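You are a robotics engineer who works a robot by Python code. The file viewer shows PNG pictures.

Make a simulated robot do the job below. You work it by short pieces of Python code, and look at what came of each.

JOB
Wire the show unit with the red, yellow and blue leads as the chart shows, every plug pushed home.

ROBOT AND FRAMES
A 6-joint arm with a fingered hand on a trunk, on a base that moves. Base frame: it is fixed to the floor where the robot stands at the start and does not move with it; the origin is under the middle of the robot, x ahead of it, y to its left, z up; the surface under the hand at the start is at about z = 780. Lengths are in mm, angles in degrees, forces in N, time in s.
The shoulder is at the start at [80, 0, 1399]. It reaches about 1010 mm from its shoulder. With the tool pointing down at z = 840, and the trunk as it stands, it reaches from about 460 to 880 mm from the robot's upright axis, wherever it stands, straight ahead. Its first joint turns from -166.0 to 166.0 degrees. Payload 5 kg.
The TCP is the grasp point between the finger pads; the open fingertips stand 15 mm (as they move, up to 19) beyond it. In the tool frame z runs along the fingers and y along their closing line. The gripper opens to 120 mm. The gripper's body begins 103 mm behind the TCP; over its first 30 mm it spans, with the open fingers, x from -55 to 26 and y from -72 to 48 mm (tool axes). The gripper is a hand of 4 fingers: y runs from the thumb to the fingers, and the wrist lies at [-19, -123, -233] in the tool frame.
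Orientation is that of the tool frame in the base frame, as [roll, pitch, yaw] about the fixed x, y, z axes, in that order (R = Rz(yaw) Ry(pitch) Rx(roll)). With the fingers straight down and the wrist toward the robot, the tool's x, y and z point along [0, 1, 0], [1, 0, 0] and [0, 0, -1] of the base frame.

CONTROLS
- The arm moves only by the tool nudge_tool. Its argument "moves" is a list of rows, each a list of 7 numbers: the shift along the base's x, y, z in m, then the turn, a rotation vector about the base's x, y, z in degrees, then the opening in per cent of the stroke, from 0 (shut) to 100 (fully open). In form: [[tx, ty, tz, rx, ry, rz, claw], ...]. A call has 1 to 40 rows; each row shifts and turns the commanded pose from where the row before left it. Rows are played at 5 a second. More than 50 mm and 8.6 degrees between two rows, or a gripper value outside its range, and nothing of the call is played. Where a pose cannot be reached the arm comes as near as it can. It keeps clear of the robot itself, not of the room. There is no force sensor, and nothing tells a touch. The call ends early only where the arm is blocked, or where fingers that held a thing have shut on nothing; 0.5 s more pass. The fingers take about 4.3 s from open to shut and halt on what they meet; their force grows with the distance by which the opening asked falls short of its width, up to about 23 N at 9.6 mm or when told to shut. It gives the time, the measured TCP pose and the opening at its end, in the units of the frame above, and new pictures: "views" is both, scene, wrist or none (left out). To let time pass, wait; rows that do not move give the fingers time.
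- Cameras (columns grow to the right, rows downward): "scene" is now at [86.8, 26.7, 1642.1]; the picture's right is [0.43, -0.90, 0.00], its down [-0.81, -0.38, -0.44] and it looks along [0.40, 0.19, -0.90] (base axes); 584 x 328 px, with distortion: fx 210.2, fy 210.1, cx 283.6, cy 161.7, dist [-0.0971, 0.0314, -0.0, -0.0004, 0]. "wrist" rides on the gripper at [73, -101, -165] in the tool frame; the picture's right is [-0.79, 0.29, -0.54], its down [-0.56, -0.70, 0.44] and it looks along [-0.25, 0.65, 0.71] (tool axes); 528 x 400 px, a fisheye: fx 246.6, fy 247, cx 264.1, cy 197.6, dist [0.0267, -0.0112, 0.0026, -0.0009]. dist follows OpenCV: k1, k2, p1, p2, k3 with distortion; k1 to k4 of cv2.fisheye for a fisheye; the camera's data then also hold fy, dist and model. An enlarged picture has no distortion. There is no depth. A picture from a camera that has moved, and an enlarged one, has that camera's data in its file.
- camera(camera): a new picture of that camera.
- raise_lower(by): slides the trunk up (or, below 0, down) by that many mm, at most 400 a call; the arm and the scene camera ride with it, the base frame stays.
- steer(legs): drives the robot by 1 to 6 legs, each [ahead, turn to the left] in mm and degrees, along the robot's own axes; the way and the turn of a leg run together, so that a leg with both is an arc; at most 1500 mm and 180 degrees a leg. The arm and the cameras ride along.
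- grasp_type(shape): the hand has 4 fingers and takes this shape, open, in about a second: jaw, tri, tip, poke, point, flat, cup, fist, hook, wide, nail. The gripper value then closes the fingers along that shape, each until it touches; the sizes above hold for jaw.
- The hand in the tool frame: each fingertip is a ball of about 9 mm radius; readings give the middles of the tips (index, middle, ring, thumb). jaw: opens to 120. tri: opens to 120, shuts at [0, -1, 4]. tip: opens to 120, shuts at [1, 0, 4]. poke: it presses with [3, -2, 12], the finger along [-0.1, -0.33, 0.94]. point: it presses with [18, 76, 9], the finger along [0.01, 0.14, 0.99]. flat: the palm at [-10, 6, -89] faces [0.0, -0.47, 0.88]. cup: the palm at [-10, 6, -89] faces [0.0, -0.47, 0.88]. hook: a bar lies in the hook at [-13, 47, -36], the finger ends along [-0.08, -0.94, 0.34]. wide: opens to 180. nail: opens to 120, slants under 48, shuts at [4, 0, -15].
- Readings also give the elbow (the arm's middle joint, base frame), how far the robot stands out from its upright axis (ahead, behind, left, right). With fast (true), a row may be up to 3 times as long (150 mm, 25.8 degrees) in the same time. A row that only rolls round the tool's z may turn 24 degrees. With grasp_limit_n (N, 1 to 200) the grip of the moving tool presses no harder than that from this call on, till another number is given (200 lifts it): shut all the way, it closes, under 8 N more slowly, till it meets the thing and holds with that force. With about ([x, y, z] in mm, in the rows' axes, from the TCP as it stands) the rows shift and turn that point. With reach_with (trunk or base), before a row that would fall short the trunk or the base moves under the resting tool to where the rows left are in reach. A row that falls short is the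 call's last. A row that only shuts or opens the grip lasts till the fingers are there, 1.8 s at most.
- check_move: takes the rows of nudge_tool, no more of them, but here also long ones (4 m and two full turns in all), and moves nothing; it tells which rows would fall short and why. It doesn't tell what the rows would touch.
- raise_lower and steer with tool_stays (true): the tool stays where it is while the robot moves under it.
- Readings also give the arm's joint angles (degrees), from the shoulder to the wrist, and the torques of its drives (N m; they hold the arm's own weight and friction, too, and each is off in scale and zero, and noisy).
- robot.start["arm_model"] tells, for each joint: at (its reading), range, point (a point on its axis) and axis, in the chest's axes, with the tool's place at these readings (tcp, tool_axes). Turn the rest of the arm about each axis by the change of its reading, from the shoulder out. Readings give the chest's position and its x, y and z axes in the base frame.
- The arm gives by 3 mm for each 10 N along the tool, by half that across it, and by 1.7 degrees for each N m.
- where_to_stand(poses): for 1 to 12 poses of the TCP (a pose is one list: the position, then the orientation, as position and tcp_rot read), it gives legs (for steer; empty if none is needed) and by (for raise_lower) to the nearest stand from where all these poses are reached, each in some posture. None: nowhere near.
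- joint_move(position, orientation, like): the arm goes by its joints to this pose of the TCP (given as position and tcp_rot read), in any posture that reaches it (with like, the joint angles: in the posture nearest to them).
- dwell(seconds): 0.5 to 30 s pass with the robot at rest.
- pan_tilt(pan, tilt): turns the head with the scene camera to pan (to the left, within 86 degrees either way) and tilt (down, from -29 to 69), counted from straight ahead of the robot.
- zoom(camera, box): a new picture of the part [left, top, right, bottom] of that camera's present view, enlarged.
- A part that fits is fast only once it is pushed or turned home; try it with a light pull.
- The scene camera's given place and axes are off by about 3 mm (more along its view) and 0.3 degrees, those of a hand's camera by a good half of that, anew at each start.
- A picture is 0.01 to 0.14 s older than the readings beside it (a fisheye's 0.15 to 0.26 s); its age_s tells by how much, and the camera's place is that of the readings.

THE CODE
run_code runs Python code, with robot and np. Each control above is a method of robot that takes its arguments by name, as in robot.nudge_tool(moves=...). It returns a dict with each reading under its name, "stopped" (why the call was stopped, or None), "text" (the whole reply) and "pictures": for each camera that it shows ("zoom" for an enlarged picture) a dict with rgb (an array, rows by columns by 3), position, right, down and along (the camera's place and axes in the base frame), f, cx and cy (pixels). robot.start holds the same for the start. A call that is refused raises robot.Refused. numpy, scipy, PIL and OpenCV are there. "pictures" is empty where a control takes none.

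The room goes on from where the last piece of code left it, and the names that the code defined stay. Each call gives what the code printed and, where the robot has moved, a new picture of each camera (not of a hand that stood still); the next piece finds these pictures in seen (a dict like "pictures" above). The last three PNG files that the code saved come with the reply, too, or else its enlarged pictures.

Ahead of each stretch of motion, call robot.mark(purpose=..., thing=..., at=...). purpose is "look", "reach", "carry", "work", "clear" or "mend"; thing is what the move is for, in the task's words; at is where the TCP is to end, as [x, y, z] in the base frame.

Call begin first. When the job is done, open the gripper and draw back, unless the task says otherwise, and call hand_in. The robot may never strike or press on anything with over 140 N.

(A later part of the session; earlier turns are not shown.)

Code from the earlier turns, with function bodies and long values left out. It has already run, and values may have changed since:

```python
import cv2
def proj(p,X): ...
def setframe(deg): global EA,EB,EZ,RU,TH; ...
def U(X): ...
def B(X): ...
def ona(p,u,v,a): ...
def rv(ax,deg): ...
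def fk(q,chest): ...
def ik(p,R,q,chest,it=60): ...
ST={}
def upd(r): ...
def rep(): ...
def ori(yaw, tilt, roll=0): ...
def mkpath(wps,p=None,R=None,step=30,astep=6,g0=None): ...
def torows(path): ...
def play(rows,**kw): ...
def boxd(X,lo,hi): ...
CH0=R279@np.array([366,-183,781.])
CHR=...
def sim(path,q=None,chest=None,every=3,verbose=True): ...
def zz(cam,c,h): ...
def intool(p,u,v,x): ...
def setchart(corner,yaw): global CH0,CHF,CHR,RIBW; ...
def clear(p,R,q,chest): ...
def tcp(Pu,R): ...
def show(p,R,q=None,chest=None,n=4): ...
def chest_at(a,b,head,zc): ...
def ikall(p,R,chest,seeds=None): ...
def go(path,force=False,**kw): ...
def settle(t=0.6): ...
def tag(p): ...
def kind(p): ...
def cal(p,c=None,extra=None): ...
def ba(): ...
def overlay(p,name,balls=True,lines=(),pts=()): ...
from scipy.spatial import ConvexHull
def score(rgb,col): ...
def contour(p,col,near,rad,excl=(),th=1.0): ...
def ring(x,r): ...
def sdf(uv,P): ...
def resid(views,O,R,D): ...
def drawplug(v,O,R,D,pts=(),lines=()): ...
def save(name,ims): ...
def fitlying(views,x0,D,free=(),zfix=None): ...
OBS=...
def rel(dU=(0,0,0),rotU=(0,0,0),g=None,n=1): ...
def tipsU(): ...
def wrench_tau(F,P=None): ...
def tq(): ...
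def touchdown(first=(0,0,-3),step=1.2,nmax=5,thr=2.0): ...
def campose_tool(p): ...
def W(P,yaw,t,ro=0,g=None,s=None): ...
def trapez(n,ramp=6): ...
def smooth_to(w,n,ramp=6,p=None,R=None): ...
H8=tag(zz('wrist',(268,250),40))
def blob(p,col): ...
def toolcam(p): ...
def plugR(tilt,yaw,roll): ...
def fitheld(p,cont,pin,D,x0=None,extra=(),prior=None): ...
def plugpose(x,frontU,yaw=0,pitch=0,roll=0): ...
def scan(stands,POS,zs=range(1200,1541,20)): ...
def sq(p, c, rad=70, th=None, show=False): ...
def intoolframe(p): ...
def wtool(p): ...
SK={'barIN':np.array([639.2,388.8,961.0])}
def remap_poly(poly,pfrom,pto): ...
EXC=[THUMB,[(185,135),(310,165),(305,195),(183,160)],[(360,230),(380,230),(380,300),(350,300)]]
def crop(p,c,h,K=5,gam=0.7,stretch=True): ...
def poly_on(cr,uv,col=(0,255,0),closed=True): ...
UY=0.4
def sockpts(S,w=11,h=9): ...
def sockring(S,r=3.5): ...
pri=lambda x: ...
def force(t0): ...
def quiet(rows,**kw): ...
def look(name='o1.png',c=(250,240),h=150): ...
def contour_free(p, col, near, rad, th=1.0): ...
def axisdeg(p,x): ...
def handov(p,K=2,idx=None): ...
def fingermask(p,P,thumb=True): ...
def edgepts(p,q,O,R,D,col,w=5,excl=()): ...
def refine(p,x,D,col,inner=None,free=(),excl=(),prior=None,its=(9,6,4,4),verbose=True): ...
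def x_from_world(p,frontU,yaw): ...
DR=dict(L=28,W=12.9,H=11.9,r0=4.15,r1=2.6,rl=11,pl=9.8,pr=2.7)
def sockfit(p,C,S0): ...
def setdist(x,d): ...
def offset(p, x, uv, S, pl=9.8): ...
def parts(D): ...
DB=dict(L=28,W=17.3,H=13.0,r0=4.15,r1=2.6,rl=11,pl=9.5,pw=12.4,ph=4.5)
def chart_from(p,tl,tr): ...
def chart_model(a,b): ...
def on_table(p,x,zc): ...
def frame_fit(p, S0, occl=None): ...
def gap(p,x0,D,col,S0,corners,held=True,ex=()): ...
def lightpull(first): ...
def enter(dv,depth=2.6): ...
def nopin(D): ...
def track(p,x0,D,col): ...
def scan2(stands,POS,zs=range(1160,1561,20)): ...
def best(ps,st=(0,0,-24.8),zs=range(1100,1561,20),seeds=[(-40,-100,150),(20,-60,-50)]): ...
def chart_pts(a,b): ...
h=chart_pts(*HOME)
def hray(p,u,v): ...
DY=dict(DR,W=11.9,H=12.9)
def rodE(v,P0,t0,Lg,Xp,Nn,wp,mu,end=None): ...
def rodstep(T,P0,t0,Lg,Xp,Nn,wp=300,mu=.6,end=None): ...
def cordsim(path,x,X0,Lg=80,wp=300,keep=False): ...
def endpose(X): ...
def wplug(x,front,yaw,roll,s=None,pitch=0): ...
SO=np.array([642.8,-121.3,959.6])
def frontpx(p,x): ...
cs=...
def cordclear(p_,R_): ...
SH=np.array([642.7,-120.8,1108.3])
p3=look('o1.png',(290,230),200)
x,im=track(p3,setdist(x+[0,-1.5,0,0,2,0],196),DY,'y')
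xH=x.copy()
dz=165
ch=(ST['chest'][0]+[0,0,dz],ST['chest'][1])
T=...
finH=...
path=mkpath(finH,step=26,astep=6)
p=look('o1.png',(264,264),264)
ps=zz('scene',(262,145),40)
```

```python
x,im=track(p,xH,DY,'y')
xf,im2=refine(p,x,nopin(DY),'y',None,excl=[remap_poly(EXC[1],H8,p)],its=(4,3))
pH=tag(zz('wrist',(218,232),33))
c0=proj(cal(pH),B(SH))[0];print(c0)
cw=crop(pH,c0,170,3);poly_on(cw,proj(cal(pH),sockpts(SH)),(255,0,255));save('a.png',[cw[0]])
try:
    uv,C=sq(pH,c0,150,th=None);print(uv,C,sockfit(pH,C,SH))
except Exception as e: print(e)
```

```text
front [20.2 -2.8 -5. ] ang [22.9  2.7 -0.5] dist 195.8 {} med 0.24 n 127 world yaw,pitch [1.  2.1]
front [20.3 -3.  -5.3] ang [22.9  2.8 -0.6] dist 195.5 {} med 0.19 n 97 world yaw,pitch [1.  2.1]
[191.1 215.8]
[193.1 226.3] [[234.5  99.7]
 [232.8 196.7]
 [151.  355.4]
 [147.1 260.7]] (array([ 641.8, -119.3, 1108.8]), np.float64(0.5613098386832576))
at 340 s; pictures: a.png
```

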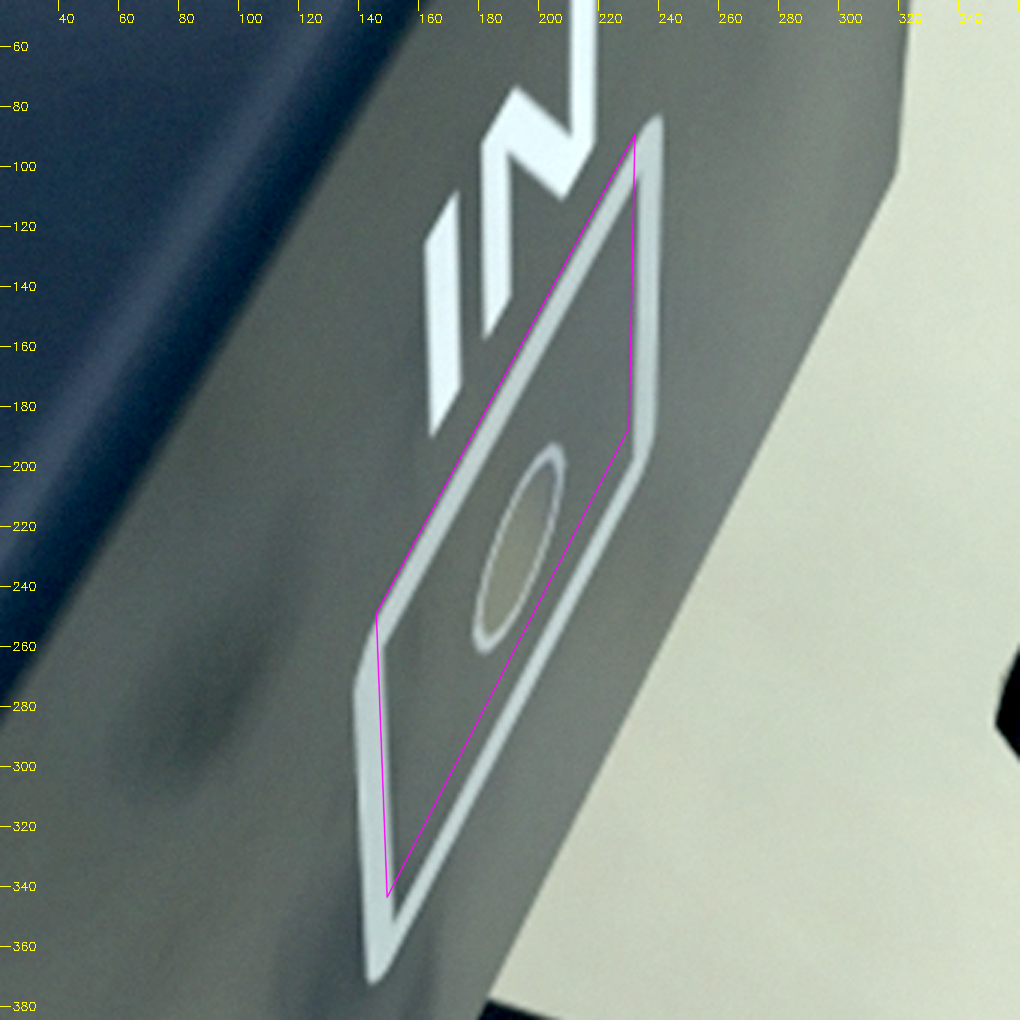

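```python
xH=setdist(x,195.7);SH=np.array([642.3,-120.0,1108.5])
dv=offset(pH,xH,uv,SH)
play(rel(dv-[4.5,0,0],n=3)+rel());settle(0.5)
p=tag(zz('wrist',(250,245),44))
x,im=track(p,xH,DY,'y');x=setdist(x,195.7)
cw=crop(p,(175,205),125,4);poly_on(cw,proj(cal(p),sockpts(SH)),(255,0,255))
save('a.png',[cw[0]])
```

```text
tip by tcp [ 622.  -118.6 1112.3] by cam [ 623.7 -119.1 1110.6] -> go [18.6 -1.4 -3.6]
t 340.9 stop None | U [ 611.1 -123.4 1094.7] open 5.6 q [-36.   12.    0.  109.9 -42.7 -99.5  90.5] 
 tips [[4.8, 11.1, -14.7], [-11.3, -2.2, -66.8], [-32.7, -6.6, -77.2], [4.0, -15.7, -16.6]] 
 torq [-0.57, 15.85, 0.14, 9.59, -1.34, 0.97, 0.05] chest [   0.8   -1.  1537.4] [-3.3, -1.9, -4.8]
t 341.4 stop None | U [ 610.9 -123.3 1094.8] open 5.6 q [-36.   11.9   0.  109.9 -42.7 -99.4  90.5] 
 tips [[4.8, 11.1, -14.7], [-11.3, -2.2, -66.8], [-32.7, -6.6, -77.2], [4.0, -15.7, -16.6]] 
 torq [-0.46, 15.4, -0.1, 9.62, -1.34, 1.0, 0.08] chest [   0.7   -1.  1537.4] [-3.3, -1.9, -4.8]
front [20.3 -3.  -5.2] ang [22.9  2.7 -0.7] dist 195.5 {} med 0.15 n 127 world yaw,pitch [0.9 2. ]
at 341 s; pictures: scene, wrist, a.png
```

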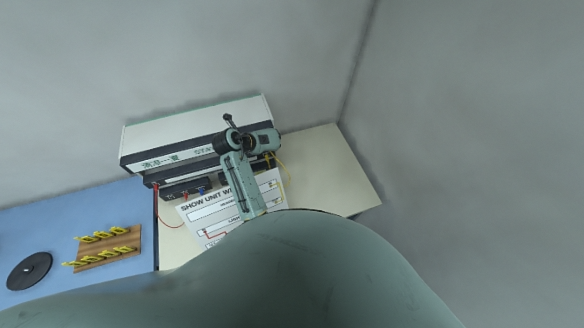

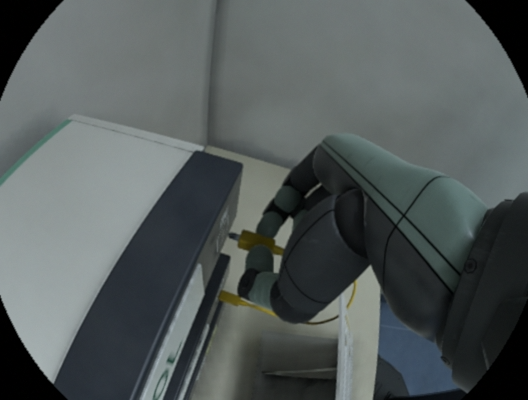

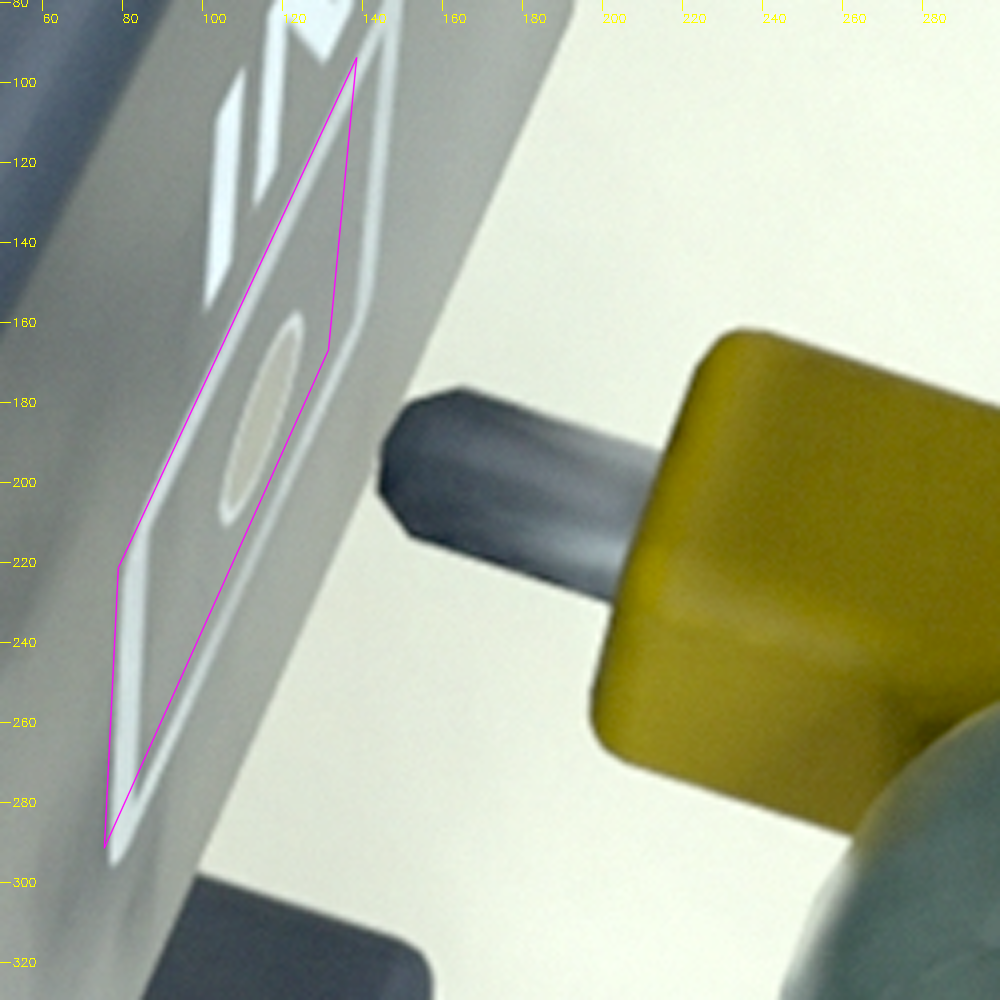

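```python
xH=x
try:
    uv,C=sq(p,(115,184),115,th=None);print(uv,C,sockfit(p,C,SH))
except Exception as e: print('sq',e)
g_=p['rgb'].astype(float).mean(2);print(g_[220,92],g_[250,83],g_[130,134],g_[130,143])
for th in (108,112,116,120):
    try: uv,C=sq(p,(92,220),150,th=th);print(th,uv,sockfit(p,C,SH))
    except Exception as e: print(th,e)
dv=offset(p,xH,(114.7,184.3),SH)
```

```text
sq max() iterable argument is empty
64.66666666666667 105.66666666666667 68.0 103.0
108 max() iterable argument is empty
112 max() iterable argument is empty
116 max() iterable argument is empty
120 max() iterable argument is empty
tip by tcp [ 637.  -120.4 1108.2] by cam [ 637.7 -122.3 1108.2] -> go [4.1 0.7 0.2]
at 341 s; pictures: none, as the robot has not moved
```

```python
for th in (78,82,86):
    try: uv,C=sq(p,(92,220),150,th=th);print(th,uv,sockfit(p,C,SH))
    except Exception as e: print(th,e)
```

```text
78 [114.8 182.8] (array([ 646.5, -136.2, 1085.1]), np.float64(4.106416932167065))
82 [114.7 183.2] (array([ 646. , -134.6, 1087.6]), np.float64(3.7952425612227785))
86 [114.3 183.6] (array([ 645.5, -132.8, 1090.5]), np.float64(3.9525208672507404))
at 341 s; pictures: none, as the robot has not moved
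```

```python
robot.mark(purpose='work',thing='yellow plug into header light IN',at=[float(v) for v in ST['p']+B([dv[0]+10,dv[1],dv[2]])])
ST['t0']=tq();p0=U(ST['p'])
quiet(rel((2.0,dv[1],0))+rel())
e=p0+dv-U(ST['p']);print('rest',e)
quiet(rel((e[0]+2.8,.6*e[1],.6*e[2]),n=3)+rel())
p=look('o1.png',(270,215),170)
x,im=track(p,xH,DY,'y')
```

```text
t 342.1 U [ 613.6 -123.6 1094.6] open 5.6 F on hand [-0.6  0.5  0.9] tips [[4.8, 11.1, -14.7], [4.0, -15.7, -16.6]]
rest [1.5 0.9 0.4]
t 343.0 U [ 616.6 -122.4 1095.4] open 5.6 F on hand [-0.8 -0.7 -0.2] tips [[4.8, 11.1, -14.7], [4.0, -15.7, -16.6]]
front [20.  -2.7 -5. ] ang [23.8  2.1 -0.8] dist 195.6 {} med 0.14 n 125 world yaw,pitch [0.3 1.2]
at 343 s; pictures: scene, wrist, o1.png
```

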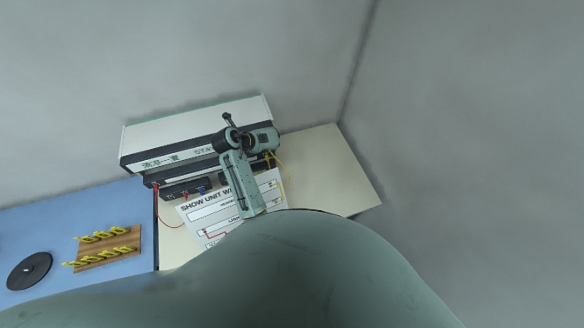

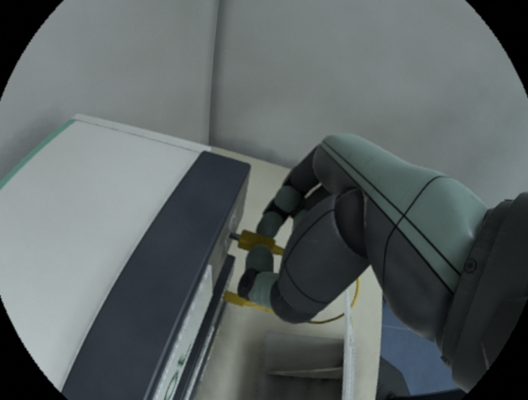

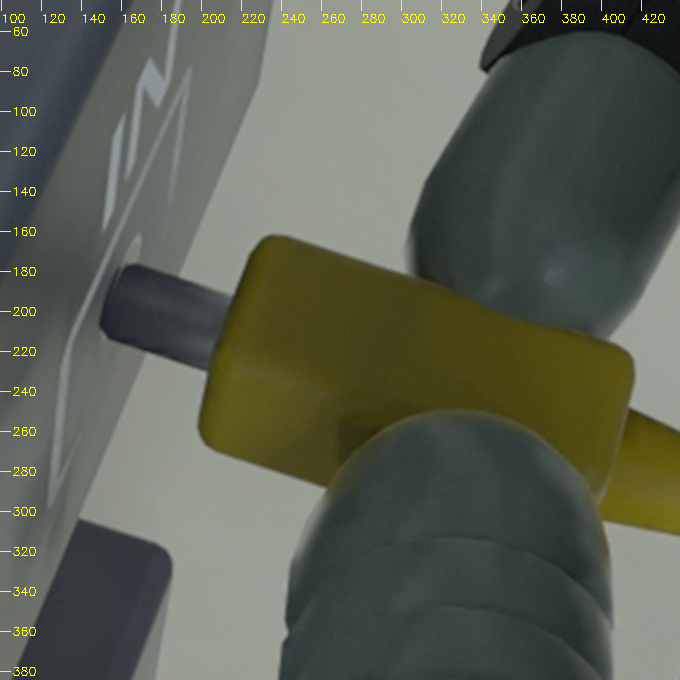

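```python
quiet(rel((0,-1.3,0.3))+rel((1.5,-0.2,0),n=2)+rel())
p=look('o1.png',(270,215),170)
x,im=track(p,xH,DY,'y');save('a.png',[crop(p,(175,195),80,6)[0]])
```

```text
t 344.3 U [ 617.6 -124.2 1095.5] open 5.6 F on hand [-2.4 -0.3  0.1] tips [[5.8, 10.8, -13.3], [3.4, -15.0, -17.1]]
front [19.1 -2.9 -4.3] ang [26.9  3.3 -1.1] dist 195.9 {} med 0.12 n 124 world yaw,pitch [ 1.4 -1.9]
at 344 s; pictures: scene, wrist, o1.png, a.png
```

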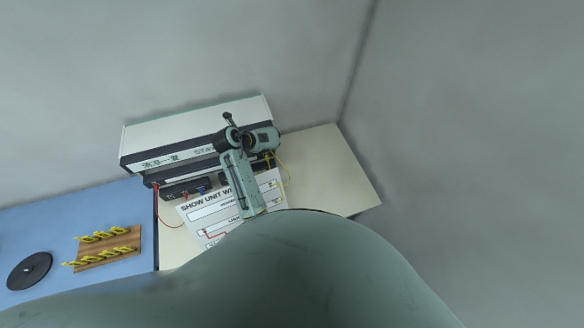

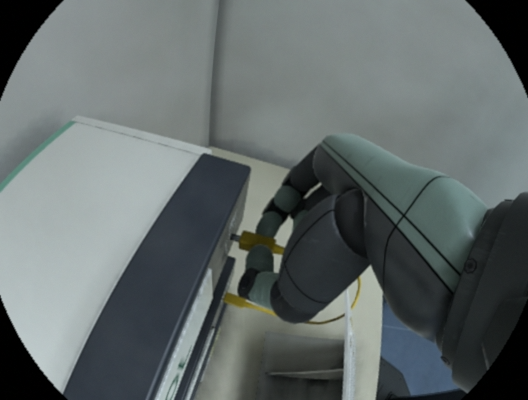

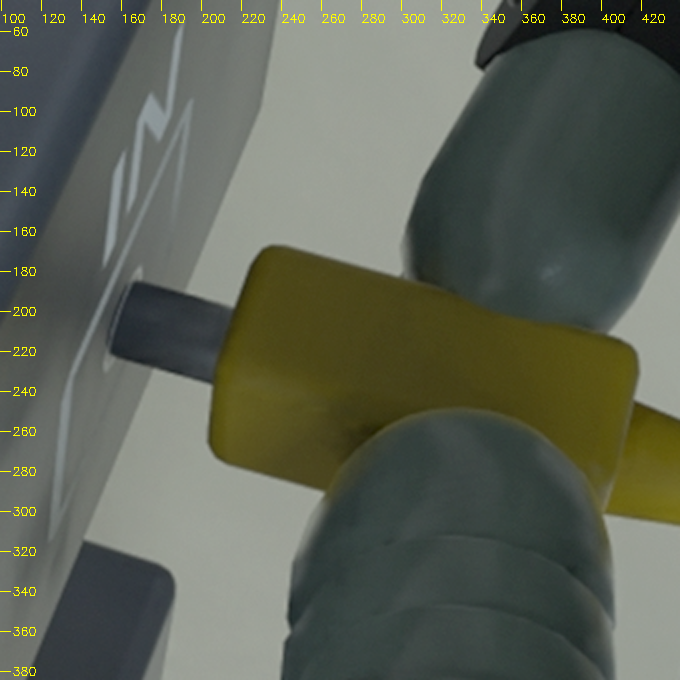

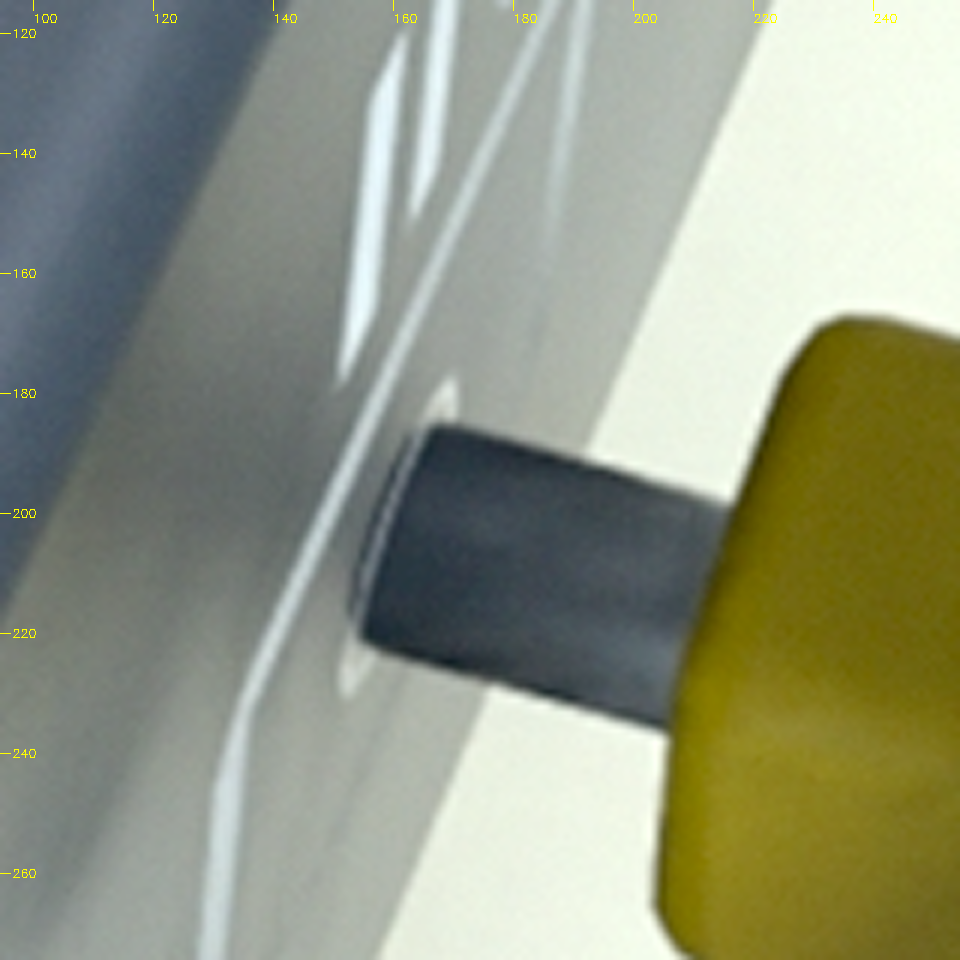

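```python
quiet(rel((0,0.4,-0.8))+rel((7,0.1,0),n=4)+rel(),grasp_limit_n=16)
p=look('o1.png',(270,215),170)
x,im=track(p,x+[-1.5,0,-.5,0,0,0],DY,'y');save('a.png',[im])
```

```text
t 345.7 U [ 622.  -123.2 1095.2] open 5.5 F on hand [-8.8 -1.5  0.1] tips [[4.8, 11.2, -13.6], [2.4, -15.2, -16.9]]
front [18.2 -2.9 -5. ] ang [26.4  3.9 -0.4] dist 195.9 {} med 0.15 n 123 world yaw,pitch [ 2.  -1.4]
at 346 s; pictures: scene, wrist, o1.png, a.png
```

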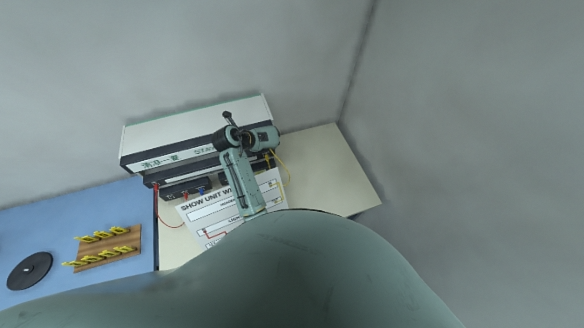

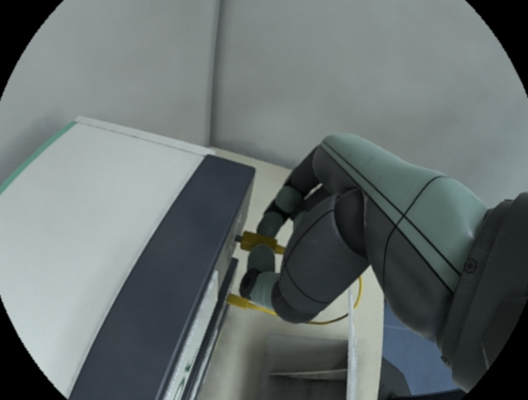

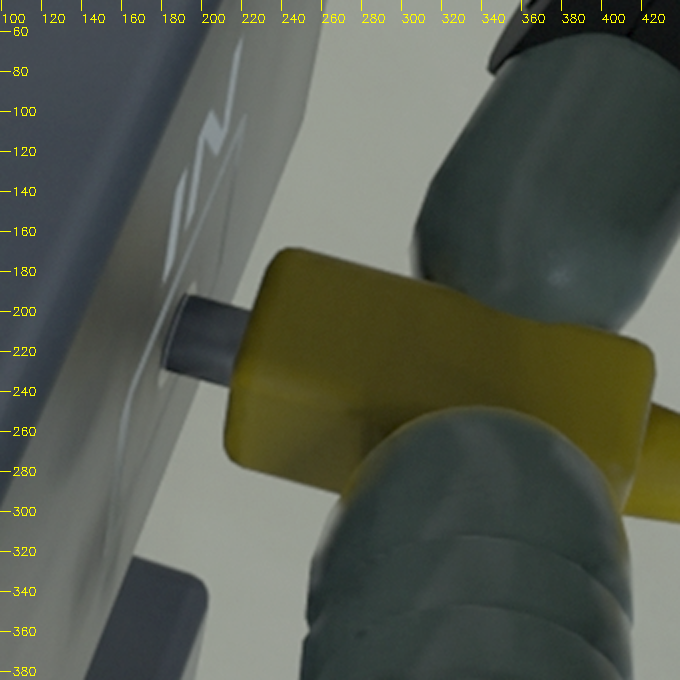

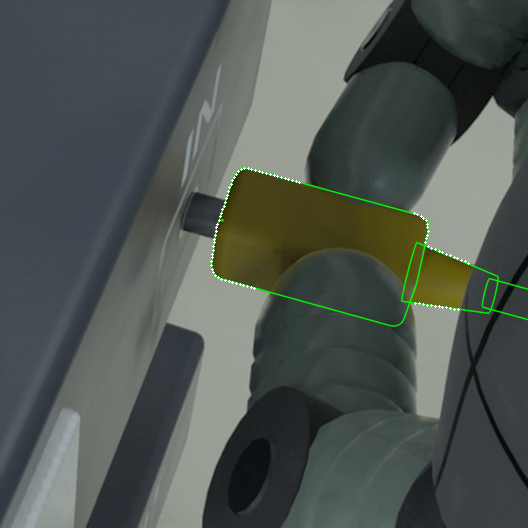

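```python
quiet(rel((8,0.6,-0.5),n=4)+rel(),grasp_limit_n=17)
p=look('o1.png',(264,264),264);pa=p
x,im=track(p,x+[-2,0,-.8,0,0,0],DY,'y');print('front px',frontpx(p,x))
```

```text
t 347.0 U [ 627.6 -123.7 1094.4] open 4.9 F on hand [-14.   -3.3  -0.6] tips [[8.2, 10.9, -14.6], [1.6, -13.9, -16.8]]
front [17.  -2.6 -5.7] ang [26.9  6.2 -1.5] dist 196.1 {} med 0.11 n 107 world yaw,pitch [ 4.  -1.9]
front px [232.4 221.4]
at 347 s; pictures: scene, wrist, o1.png
```

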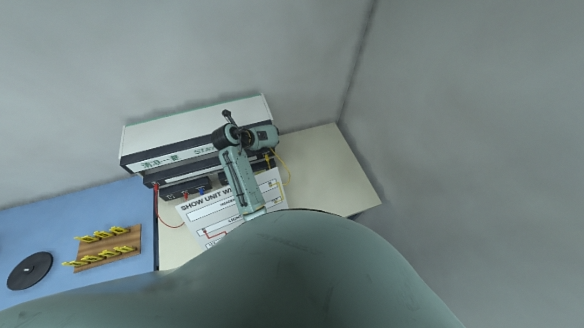

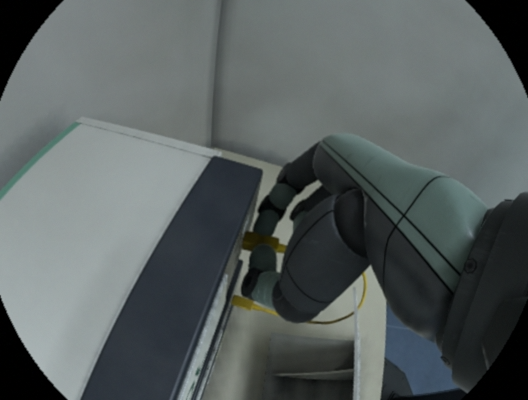

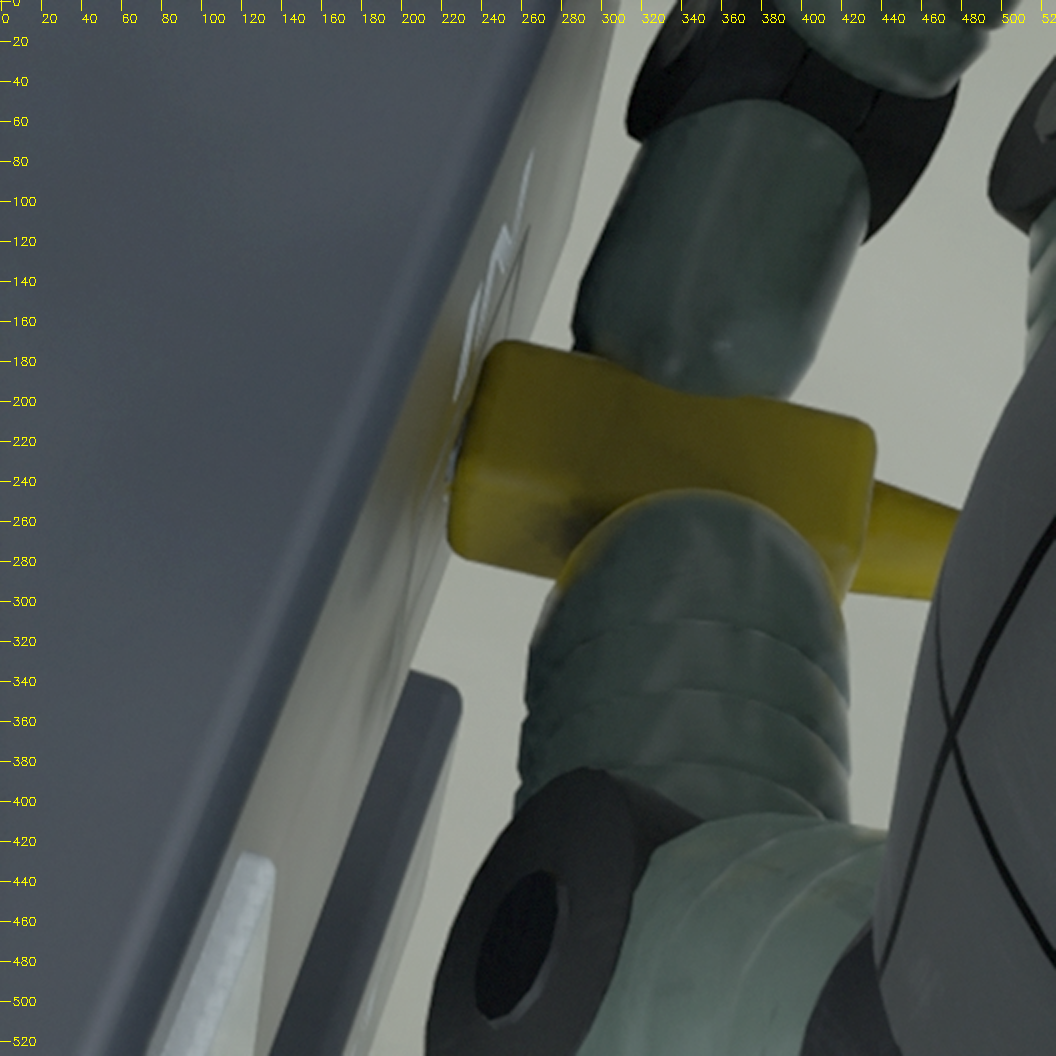

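```python
quiet(rel((1.8,1.4,-0.3),n=2)+rel())
pb=tag(zz('wrist',(250,245),44));xb,im=track(pb,x,DY,'y');print('front px',frontpx(pb,xb))
lightpull(10)
pc_=tag(zz('wrist',(250,245),44));xc,im=track(pc_,x+[2,0,1,0,-2,0],DY,'y');print('front px',frontpx(pc_,xc))
save('a.png',[crop(v,(240,225),130,3)[0][:,170:600] for v in(pa,pb,pc_)])
```

```text
t 348.1 U [ 629.6 -122.  1095.2] open 5.6 F on hand [-13.8  -3.3   0.4] tips [[6.5, 10.6, -13.9], [2.4, -15.6, -16.3]]
front [15.6 -1.7 -6.5] ang [25.7  1.9 -1.4] dist 196.1 {} med 0.18 n 109 world yaw,pitch [-0.2 -0.5]
front px [245.7 219.3]
t 349.1 U [ 628.4 -120.5 1094.6] open 4.9 F on hand [ 4.3 -2.9 -1.4] tips [[6.5, 10.6, -13.9], [5.5, -14.6, -15.5]]
front [16.8 -0.9 -5.6] ang [28.6 -2.8 -0.9] dist 195.6 {} med 0.13 n 91 world yaw,pitch [-4.6 -3.2]
front px [237.1 211.9]
at 349 s; pictures: scene, wrist, a.png
```

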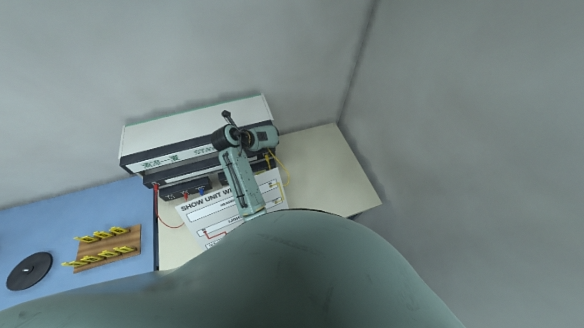

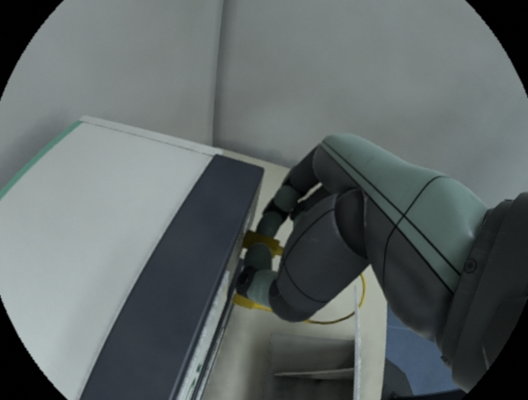

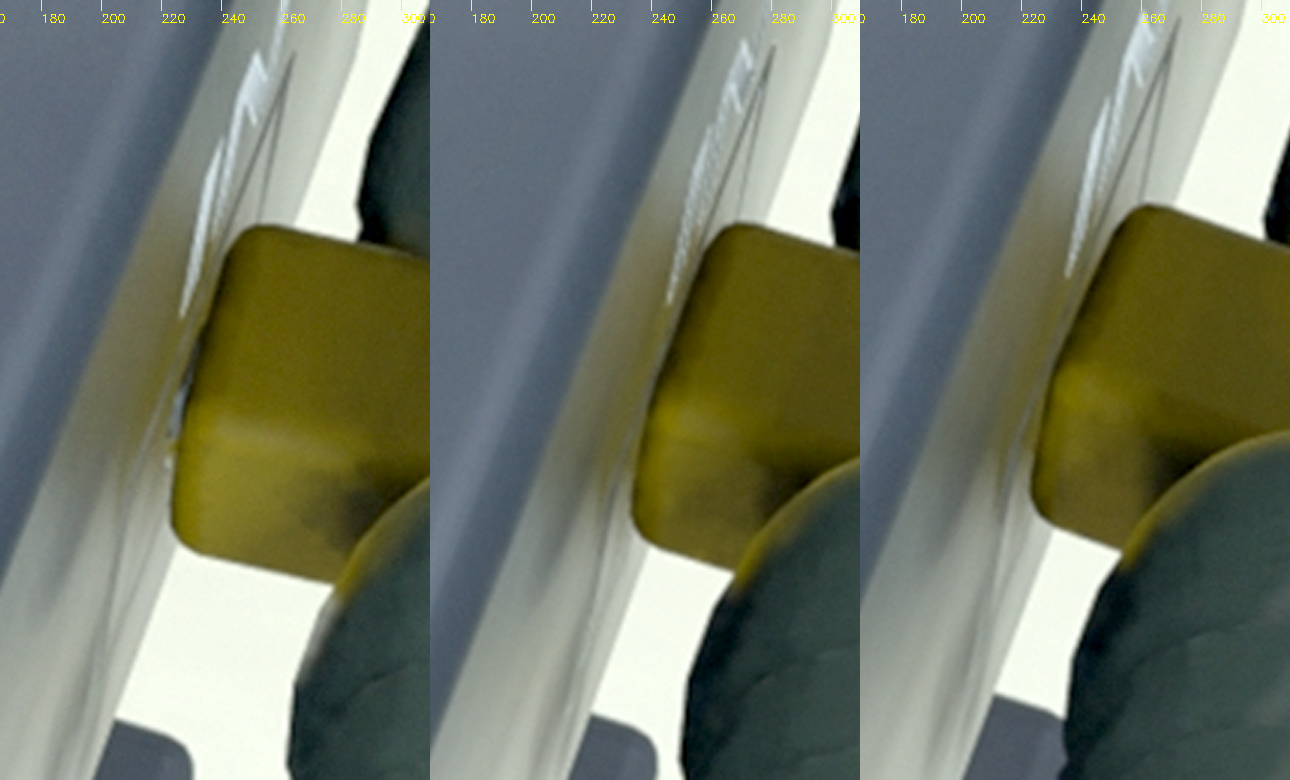

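```python
wE=W([480,-345,1170],8,32,g=100)
robot.mark(purpose='clear',thing='yellow plug in header light IN',at=[float(v) for v in wE[0]])
play(rel((1.5,-1.2,0))+rel(g=22,n=2))
p_,R_=ST['p'].copy(),ST['R'].copy()
path=mkpath([(p_+B([-8,0,10]),R_,22,7),(p_+B([-40,0,42]),R_,26,16)]);sim(path,every=2)
go(path)
pF=tag(zz('wrist',(225,290),55));pW=tag(robot.camera(camera='wrist')['pictures']['wrist'])
save('a.png',[cv2.resize(pF['rgb'],None,fx=2,fy=2,interpolation=cv2.INTER_CUBIC)])
pathE=mkpath([wE],step=32);sim(pathE,every=2)
```

```text
t 351.0 stop None | U [ 628.1 -120.6 1094.4] open 27.2 q [-36.   14.    0.  106.8 -42.5 -98.7  91.2] 
 tips [[4.1, 23.7, -15.1], [-11.3, -3.1, -55.4], [-33.0, -7.9, -66.6], [2.6, -23.4, -15.9]] 
 torq [-0.44, 16.87, 0.08, 9.52, -1.37, 0.91, 0.04] chest [   1.    -0.6 1537.6] [-3.3, -1.9, -4.8]
0 [ 624.1 -120.6 1099.4] [-36.3  13.9 107.9 -42.7 -99.5  90.8] err 0.0 dq 1 [('hdr', (10, 'h15')), ('roof', (49, 'h15'))]
2 [ 609.4 -120.6 1115.1] [ -36.5   13.   112.1  -43.2 -102.    88.6] err 0.0 dq 3 [('hdr', (24, 'h15')), ('roof', (63, 'h15'))]
4 [ 588.1 -120.6 1136.4] [ -36.8   12.   117.7  -44.2 -105.6   85.5] err 0.0 dq 3 [('hdr', (46, 'h15')), ('roof', (85, 'h15'))]
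t 352.5 stop None | U [ 586.6 -121.7 1136.2] open 32.0 q [ -36.6   11.8    0.   117.9  -44.1 -105.4   85.4] 
 tips [[3.0, 24.6, -14.9], [-11.4, -4.7, -55.8], [-33.0, -7.9, -66.6], [2.4, -26.6, -16.2]] 
 torq [-0.51, 15.59, -0.02, 8.54, -1.27, 1.0, 0.12] chest [   0.9   -0.6 1537.6] [-3.3, -1.9, -4.8]
0 [ 573.9 -149.5 1138.6] [ -32.5    9.3  121.7  -41.2 -103.1   82.1] err 0.0 dq 4 [('hdr', (61, 'h20')), ('roof', (100, 'h20'))]
2 [ 548.6 -205.1 1143.3] [-22.5   5.2 127.5 -33.7 -97.7  74.9] err 0.0 dq 5 [('hdr', (90, 'h16')), ('chart', (109, 'h15'))]
4 [ 523.2 -260.8 1148. ] [-10.7   2.7 131.1 -24.  -92.6  66.6] err 0.0 dq 6 [('hdr', (127, 'h15')), ('chart', (131, 'h15'))]
6 [ 497.9 -316.4 1152.7] [  2.1   2.2 132.  -12.6 -88.6  57.3] err 0.0 dq 6 [('chart', (173, 'h15')), ('hdr', (178, 'h15'))]
7 [ 485.2 -344.3 1155. ] [  8.5   2.7 131.5  -6.6 -87.2  52.5] err 0.0 dq 6 [('chart', (198, 'h15')), ('hdr', (206, 'h15'))]
at 352 s; pictures: scene, wrist, a.png
```

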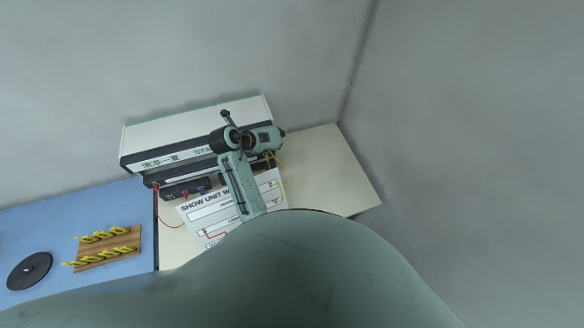

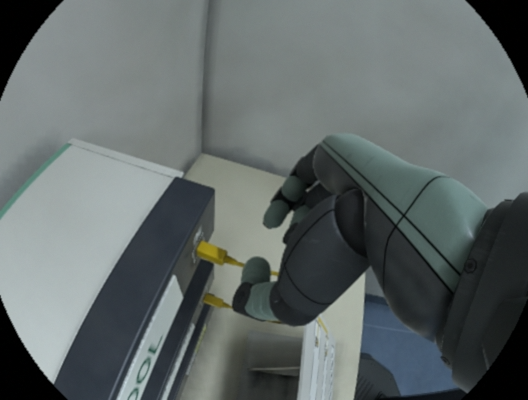

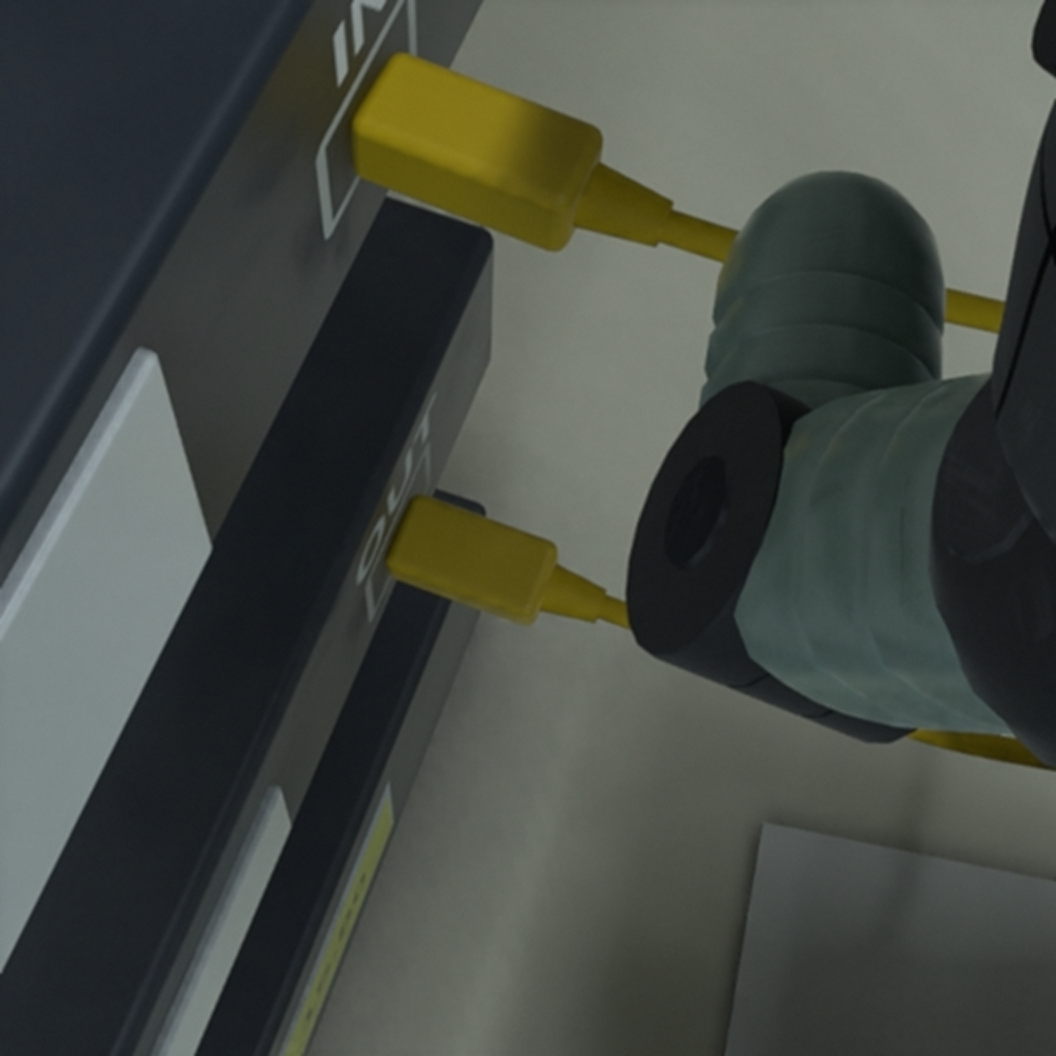

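```python
go(pathE)
pA=zz('scene',(215,182),62);save('a.png',[cv2.resize(pA['rgb'],None,fx=2,fy=2,interpolation=cv2.INTER_CUBIC)])
pB=zz('scene',(192,188),28);save('b.png',[cv2.resize(pB['rgb'],None,fx=2,fy=2,interpolation=cv2.INTER_CUBIC)])
pC=zz('scene',(258,157),28);save('c.png',[cv2.resize(pC['rgb'],None,fx=2,fy=2,interpolation=cv2.INTER_CUBIC)])
```

```text
t 354.5 stop None | U [ 486.5 -345.8 1154.9] open 72.1 q [  8.6   3.2   0.  131.3  -6.4 -87.7  51.9] 
 tips [[0.0, 48.4, 5.2], [-11.4, -4.7, -55.8], [-33.0, -7.9, -66.6], [-1.4, -49.7, 3.0]] 
 torq [-0.99, 11.97, 0.03, 9.7, -0.15, 1.72, 0.08] chest [   1.1   -1.2 1537.6] [-3.3, -1.9, -4.8]
at 355 s; pictures: scene, wrist, a.png, b.png, c.png
```

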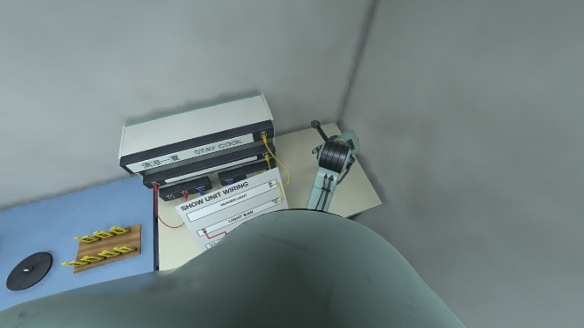

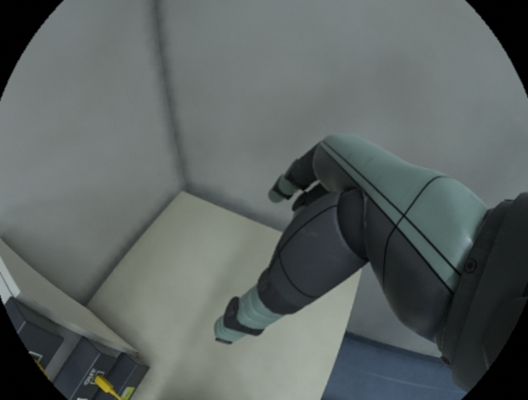

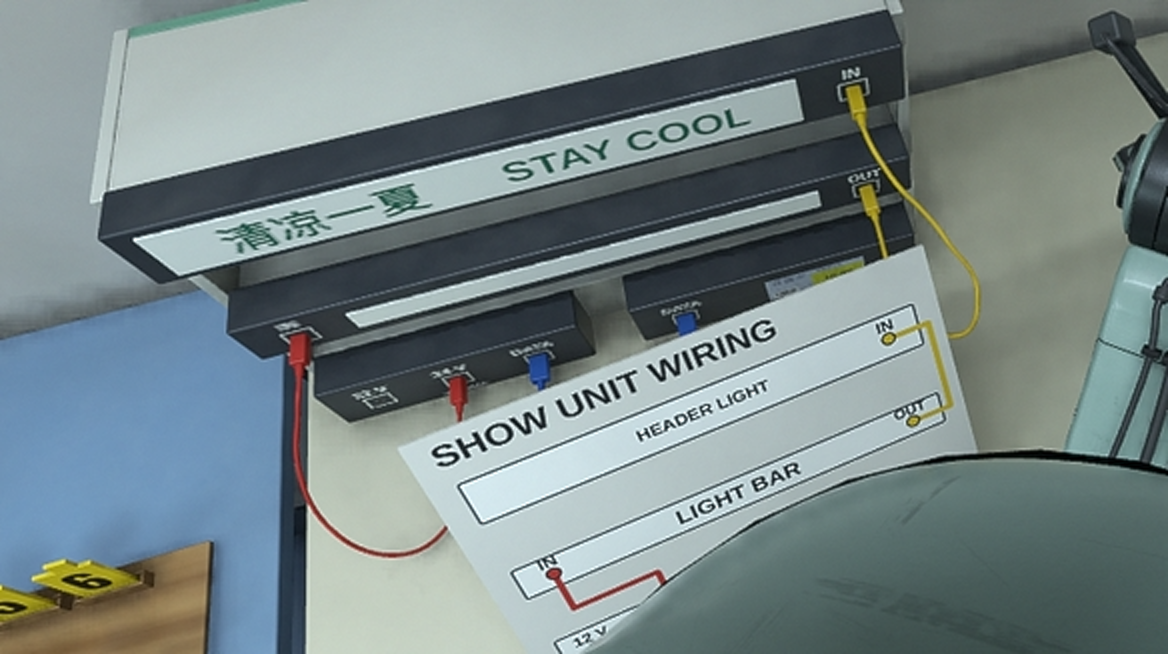

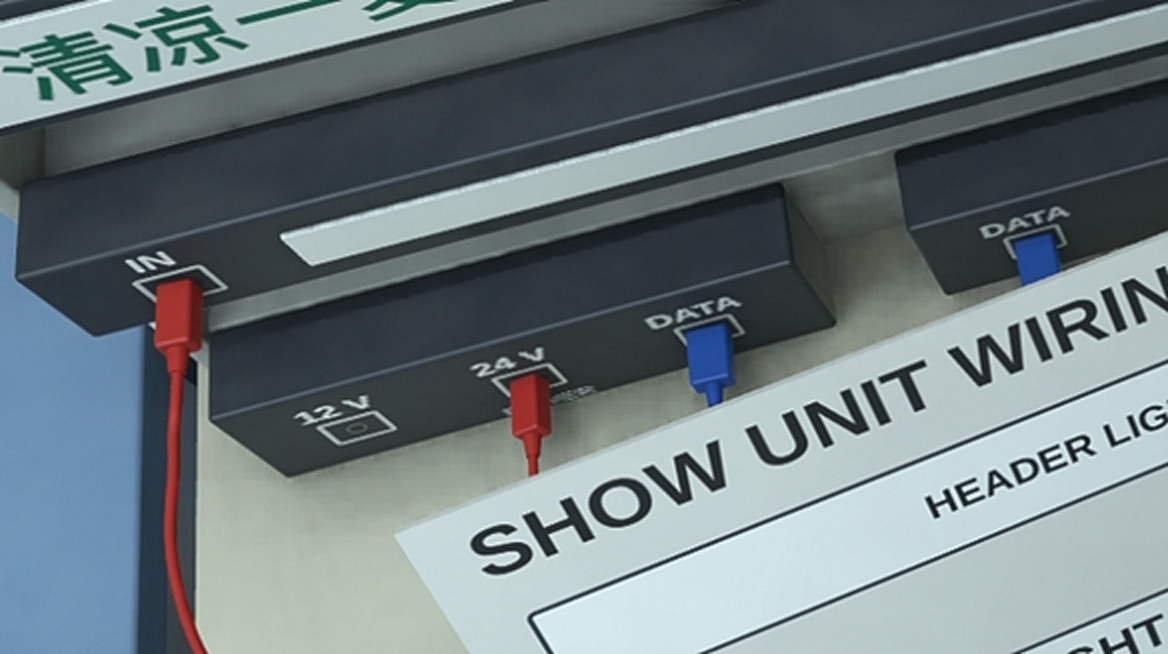

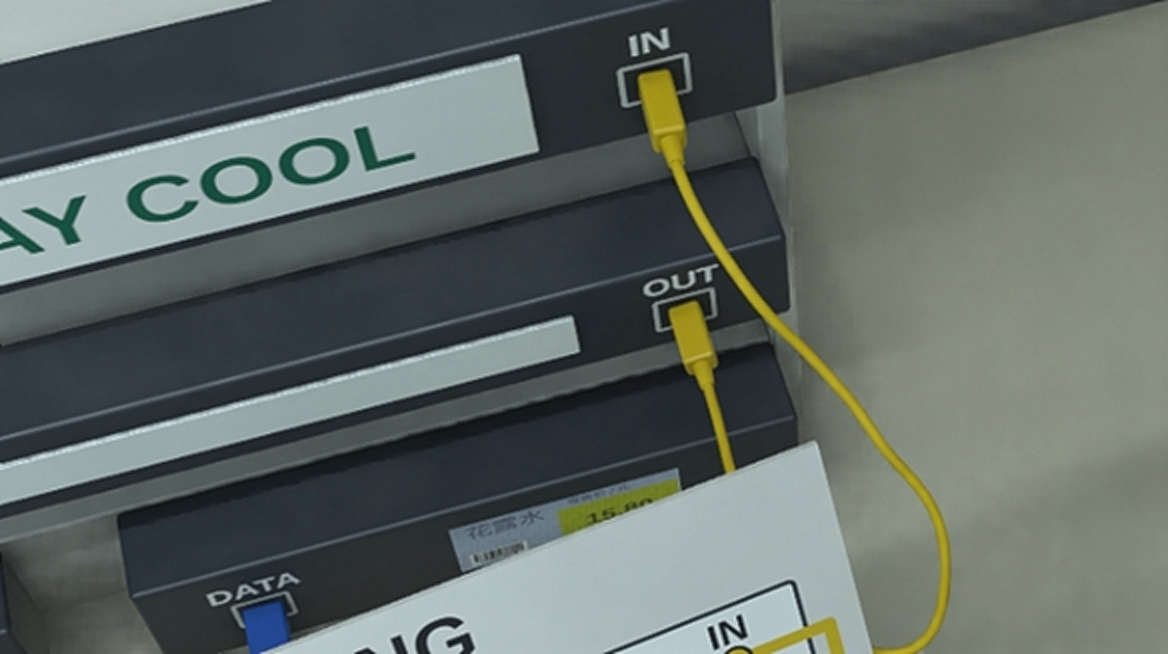

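```python
settle(3)
a,b=chart_from(pA,(398/2-.25,447/2-.25),(923/2-.25,246/2-.25));c=chart_pts(a,b);print({k:np.round(c[k]-h[k],1).tolist() for k in h})
pB=zz('scene',(192,188),28);pC=zz('scene',(258,157),28)
tiles=[]
for nm,S,pp_,c1,c2,D_ in[('barIN',SK['barIN'],pB,(132,285),(228,288),DR),('24V',SK['24V'],pB,(491,381),(568,382),DR),('Dd',SK['Dd'],pB,(673,333),(745,333),DB),('Dp',SK['Dp'],pB,(1003,242),(1068,243),DB),('OUT',SO,pC,(652,303),(718,318),DR),('hdr',SH,pC,(617,69),(693,93),DY)]:
    m=(np.array(c1)+c2)/4-.25;q=cal(pp_);S2=ona(q,*m,S[0]);cr=crop(pp_,m+[0,12],34,6)
    for pt in parts(D_)[:2]:
        u=proj(q,B(S2)+pt@(RU@rv([0,0,1],UY)).T);poly_on(cr,u[ConvexHull(u).vertices])
    tiles.append(cr[0]);print(nm,S2-S)
save('a.png',[np.concatenate([np.concatenate(tiles[:3],1),np.concatenate(tiles[3:],1)],0)])
```

```text
t 358.4 stop None | U [ 486.3 -344.1 1154.3] open 120.1 q [  8.3   3.2   0.  131.3  -6.8 -87.6  52.2] 
 tips [[-0.1, 68.3, 2.9], [-11.4, -4.7, -55.8], [-33.0, -7.9, -66.6], [-0.7, -69.9, 2.2]] 
 torq [-0.49, 12.32, 0.02, 9.36, -0.18, 1.62, 0.06] chest [   1.    -0.8 1537.6] [-3.3, -1.9, -4.8]
TL [466.9 275. ] TR [ 515.5 -141.8] mid [491.2  66.6] yaw 6.7 len 420
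{'top': [-25.9, 7.9], 'mid': [-25.5, 2.9], 'bottom': [-25.1, -2.0], 'BL': [-38.6, -3.1]}
barIN [ 0.   0.7 -2.2]
24V [ 0.   0.6 -2.9]
Dd [-0.   0.7 -3. ]
Dp [ 0.  -0.4 -2.1]
OUT [ 0.  -0.2 -2.1]
hdr [-0.  -1.1 -2.1]
at 358 s; pictures: scene, wrist, a.png
```

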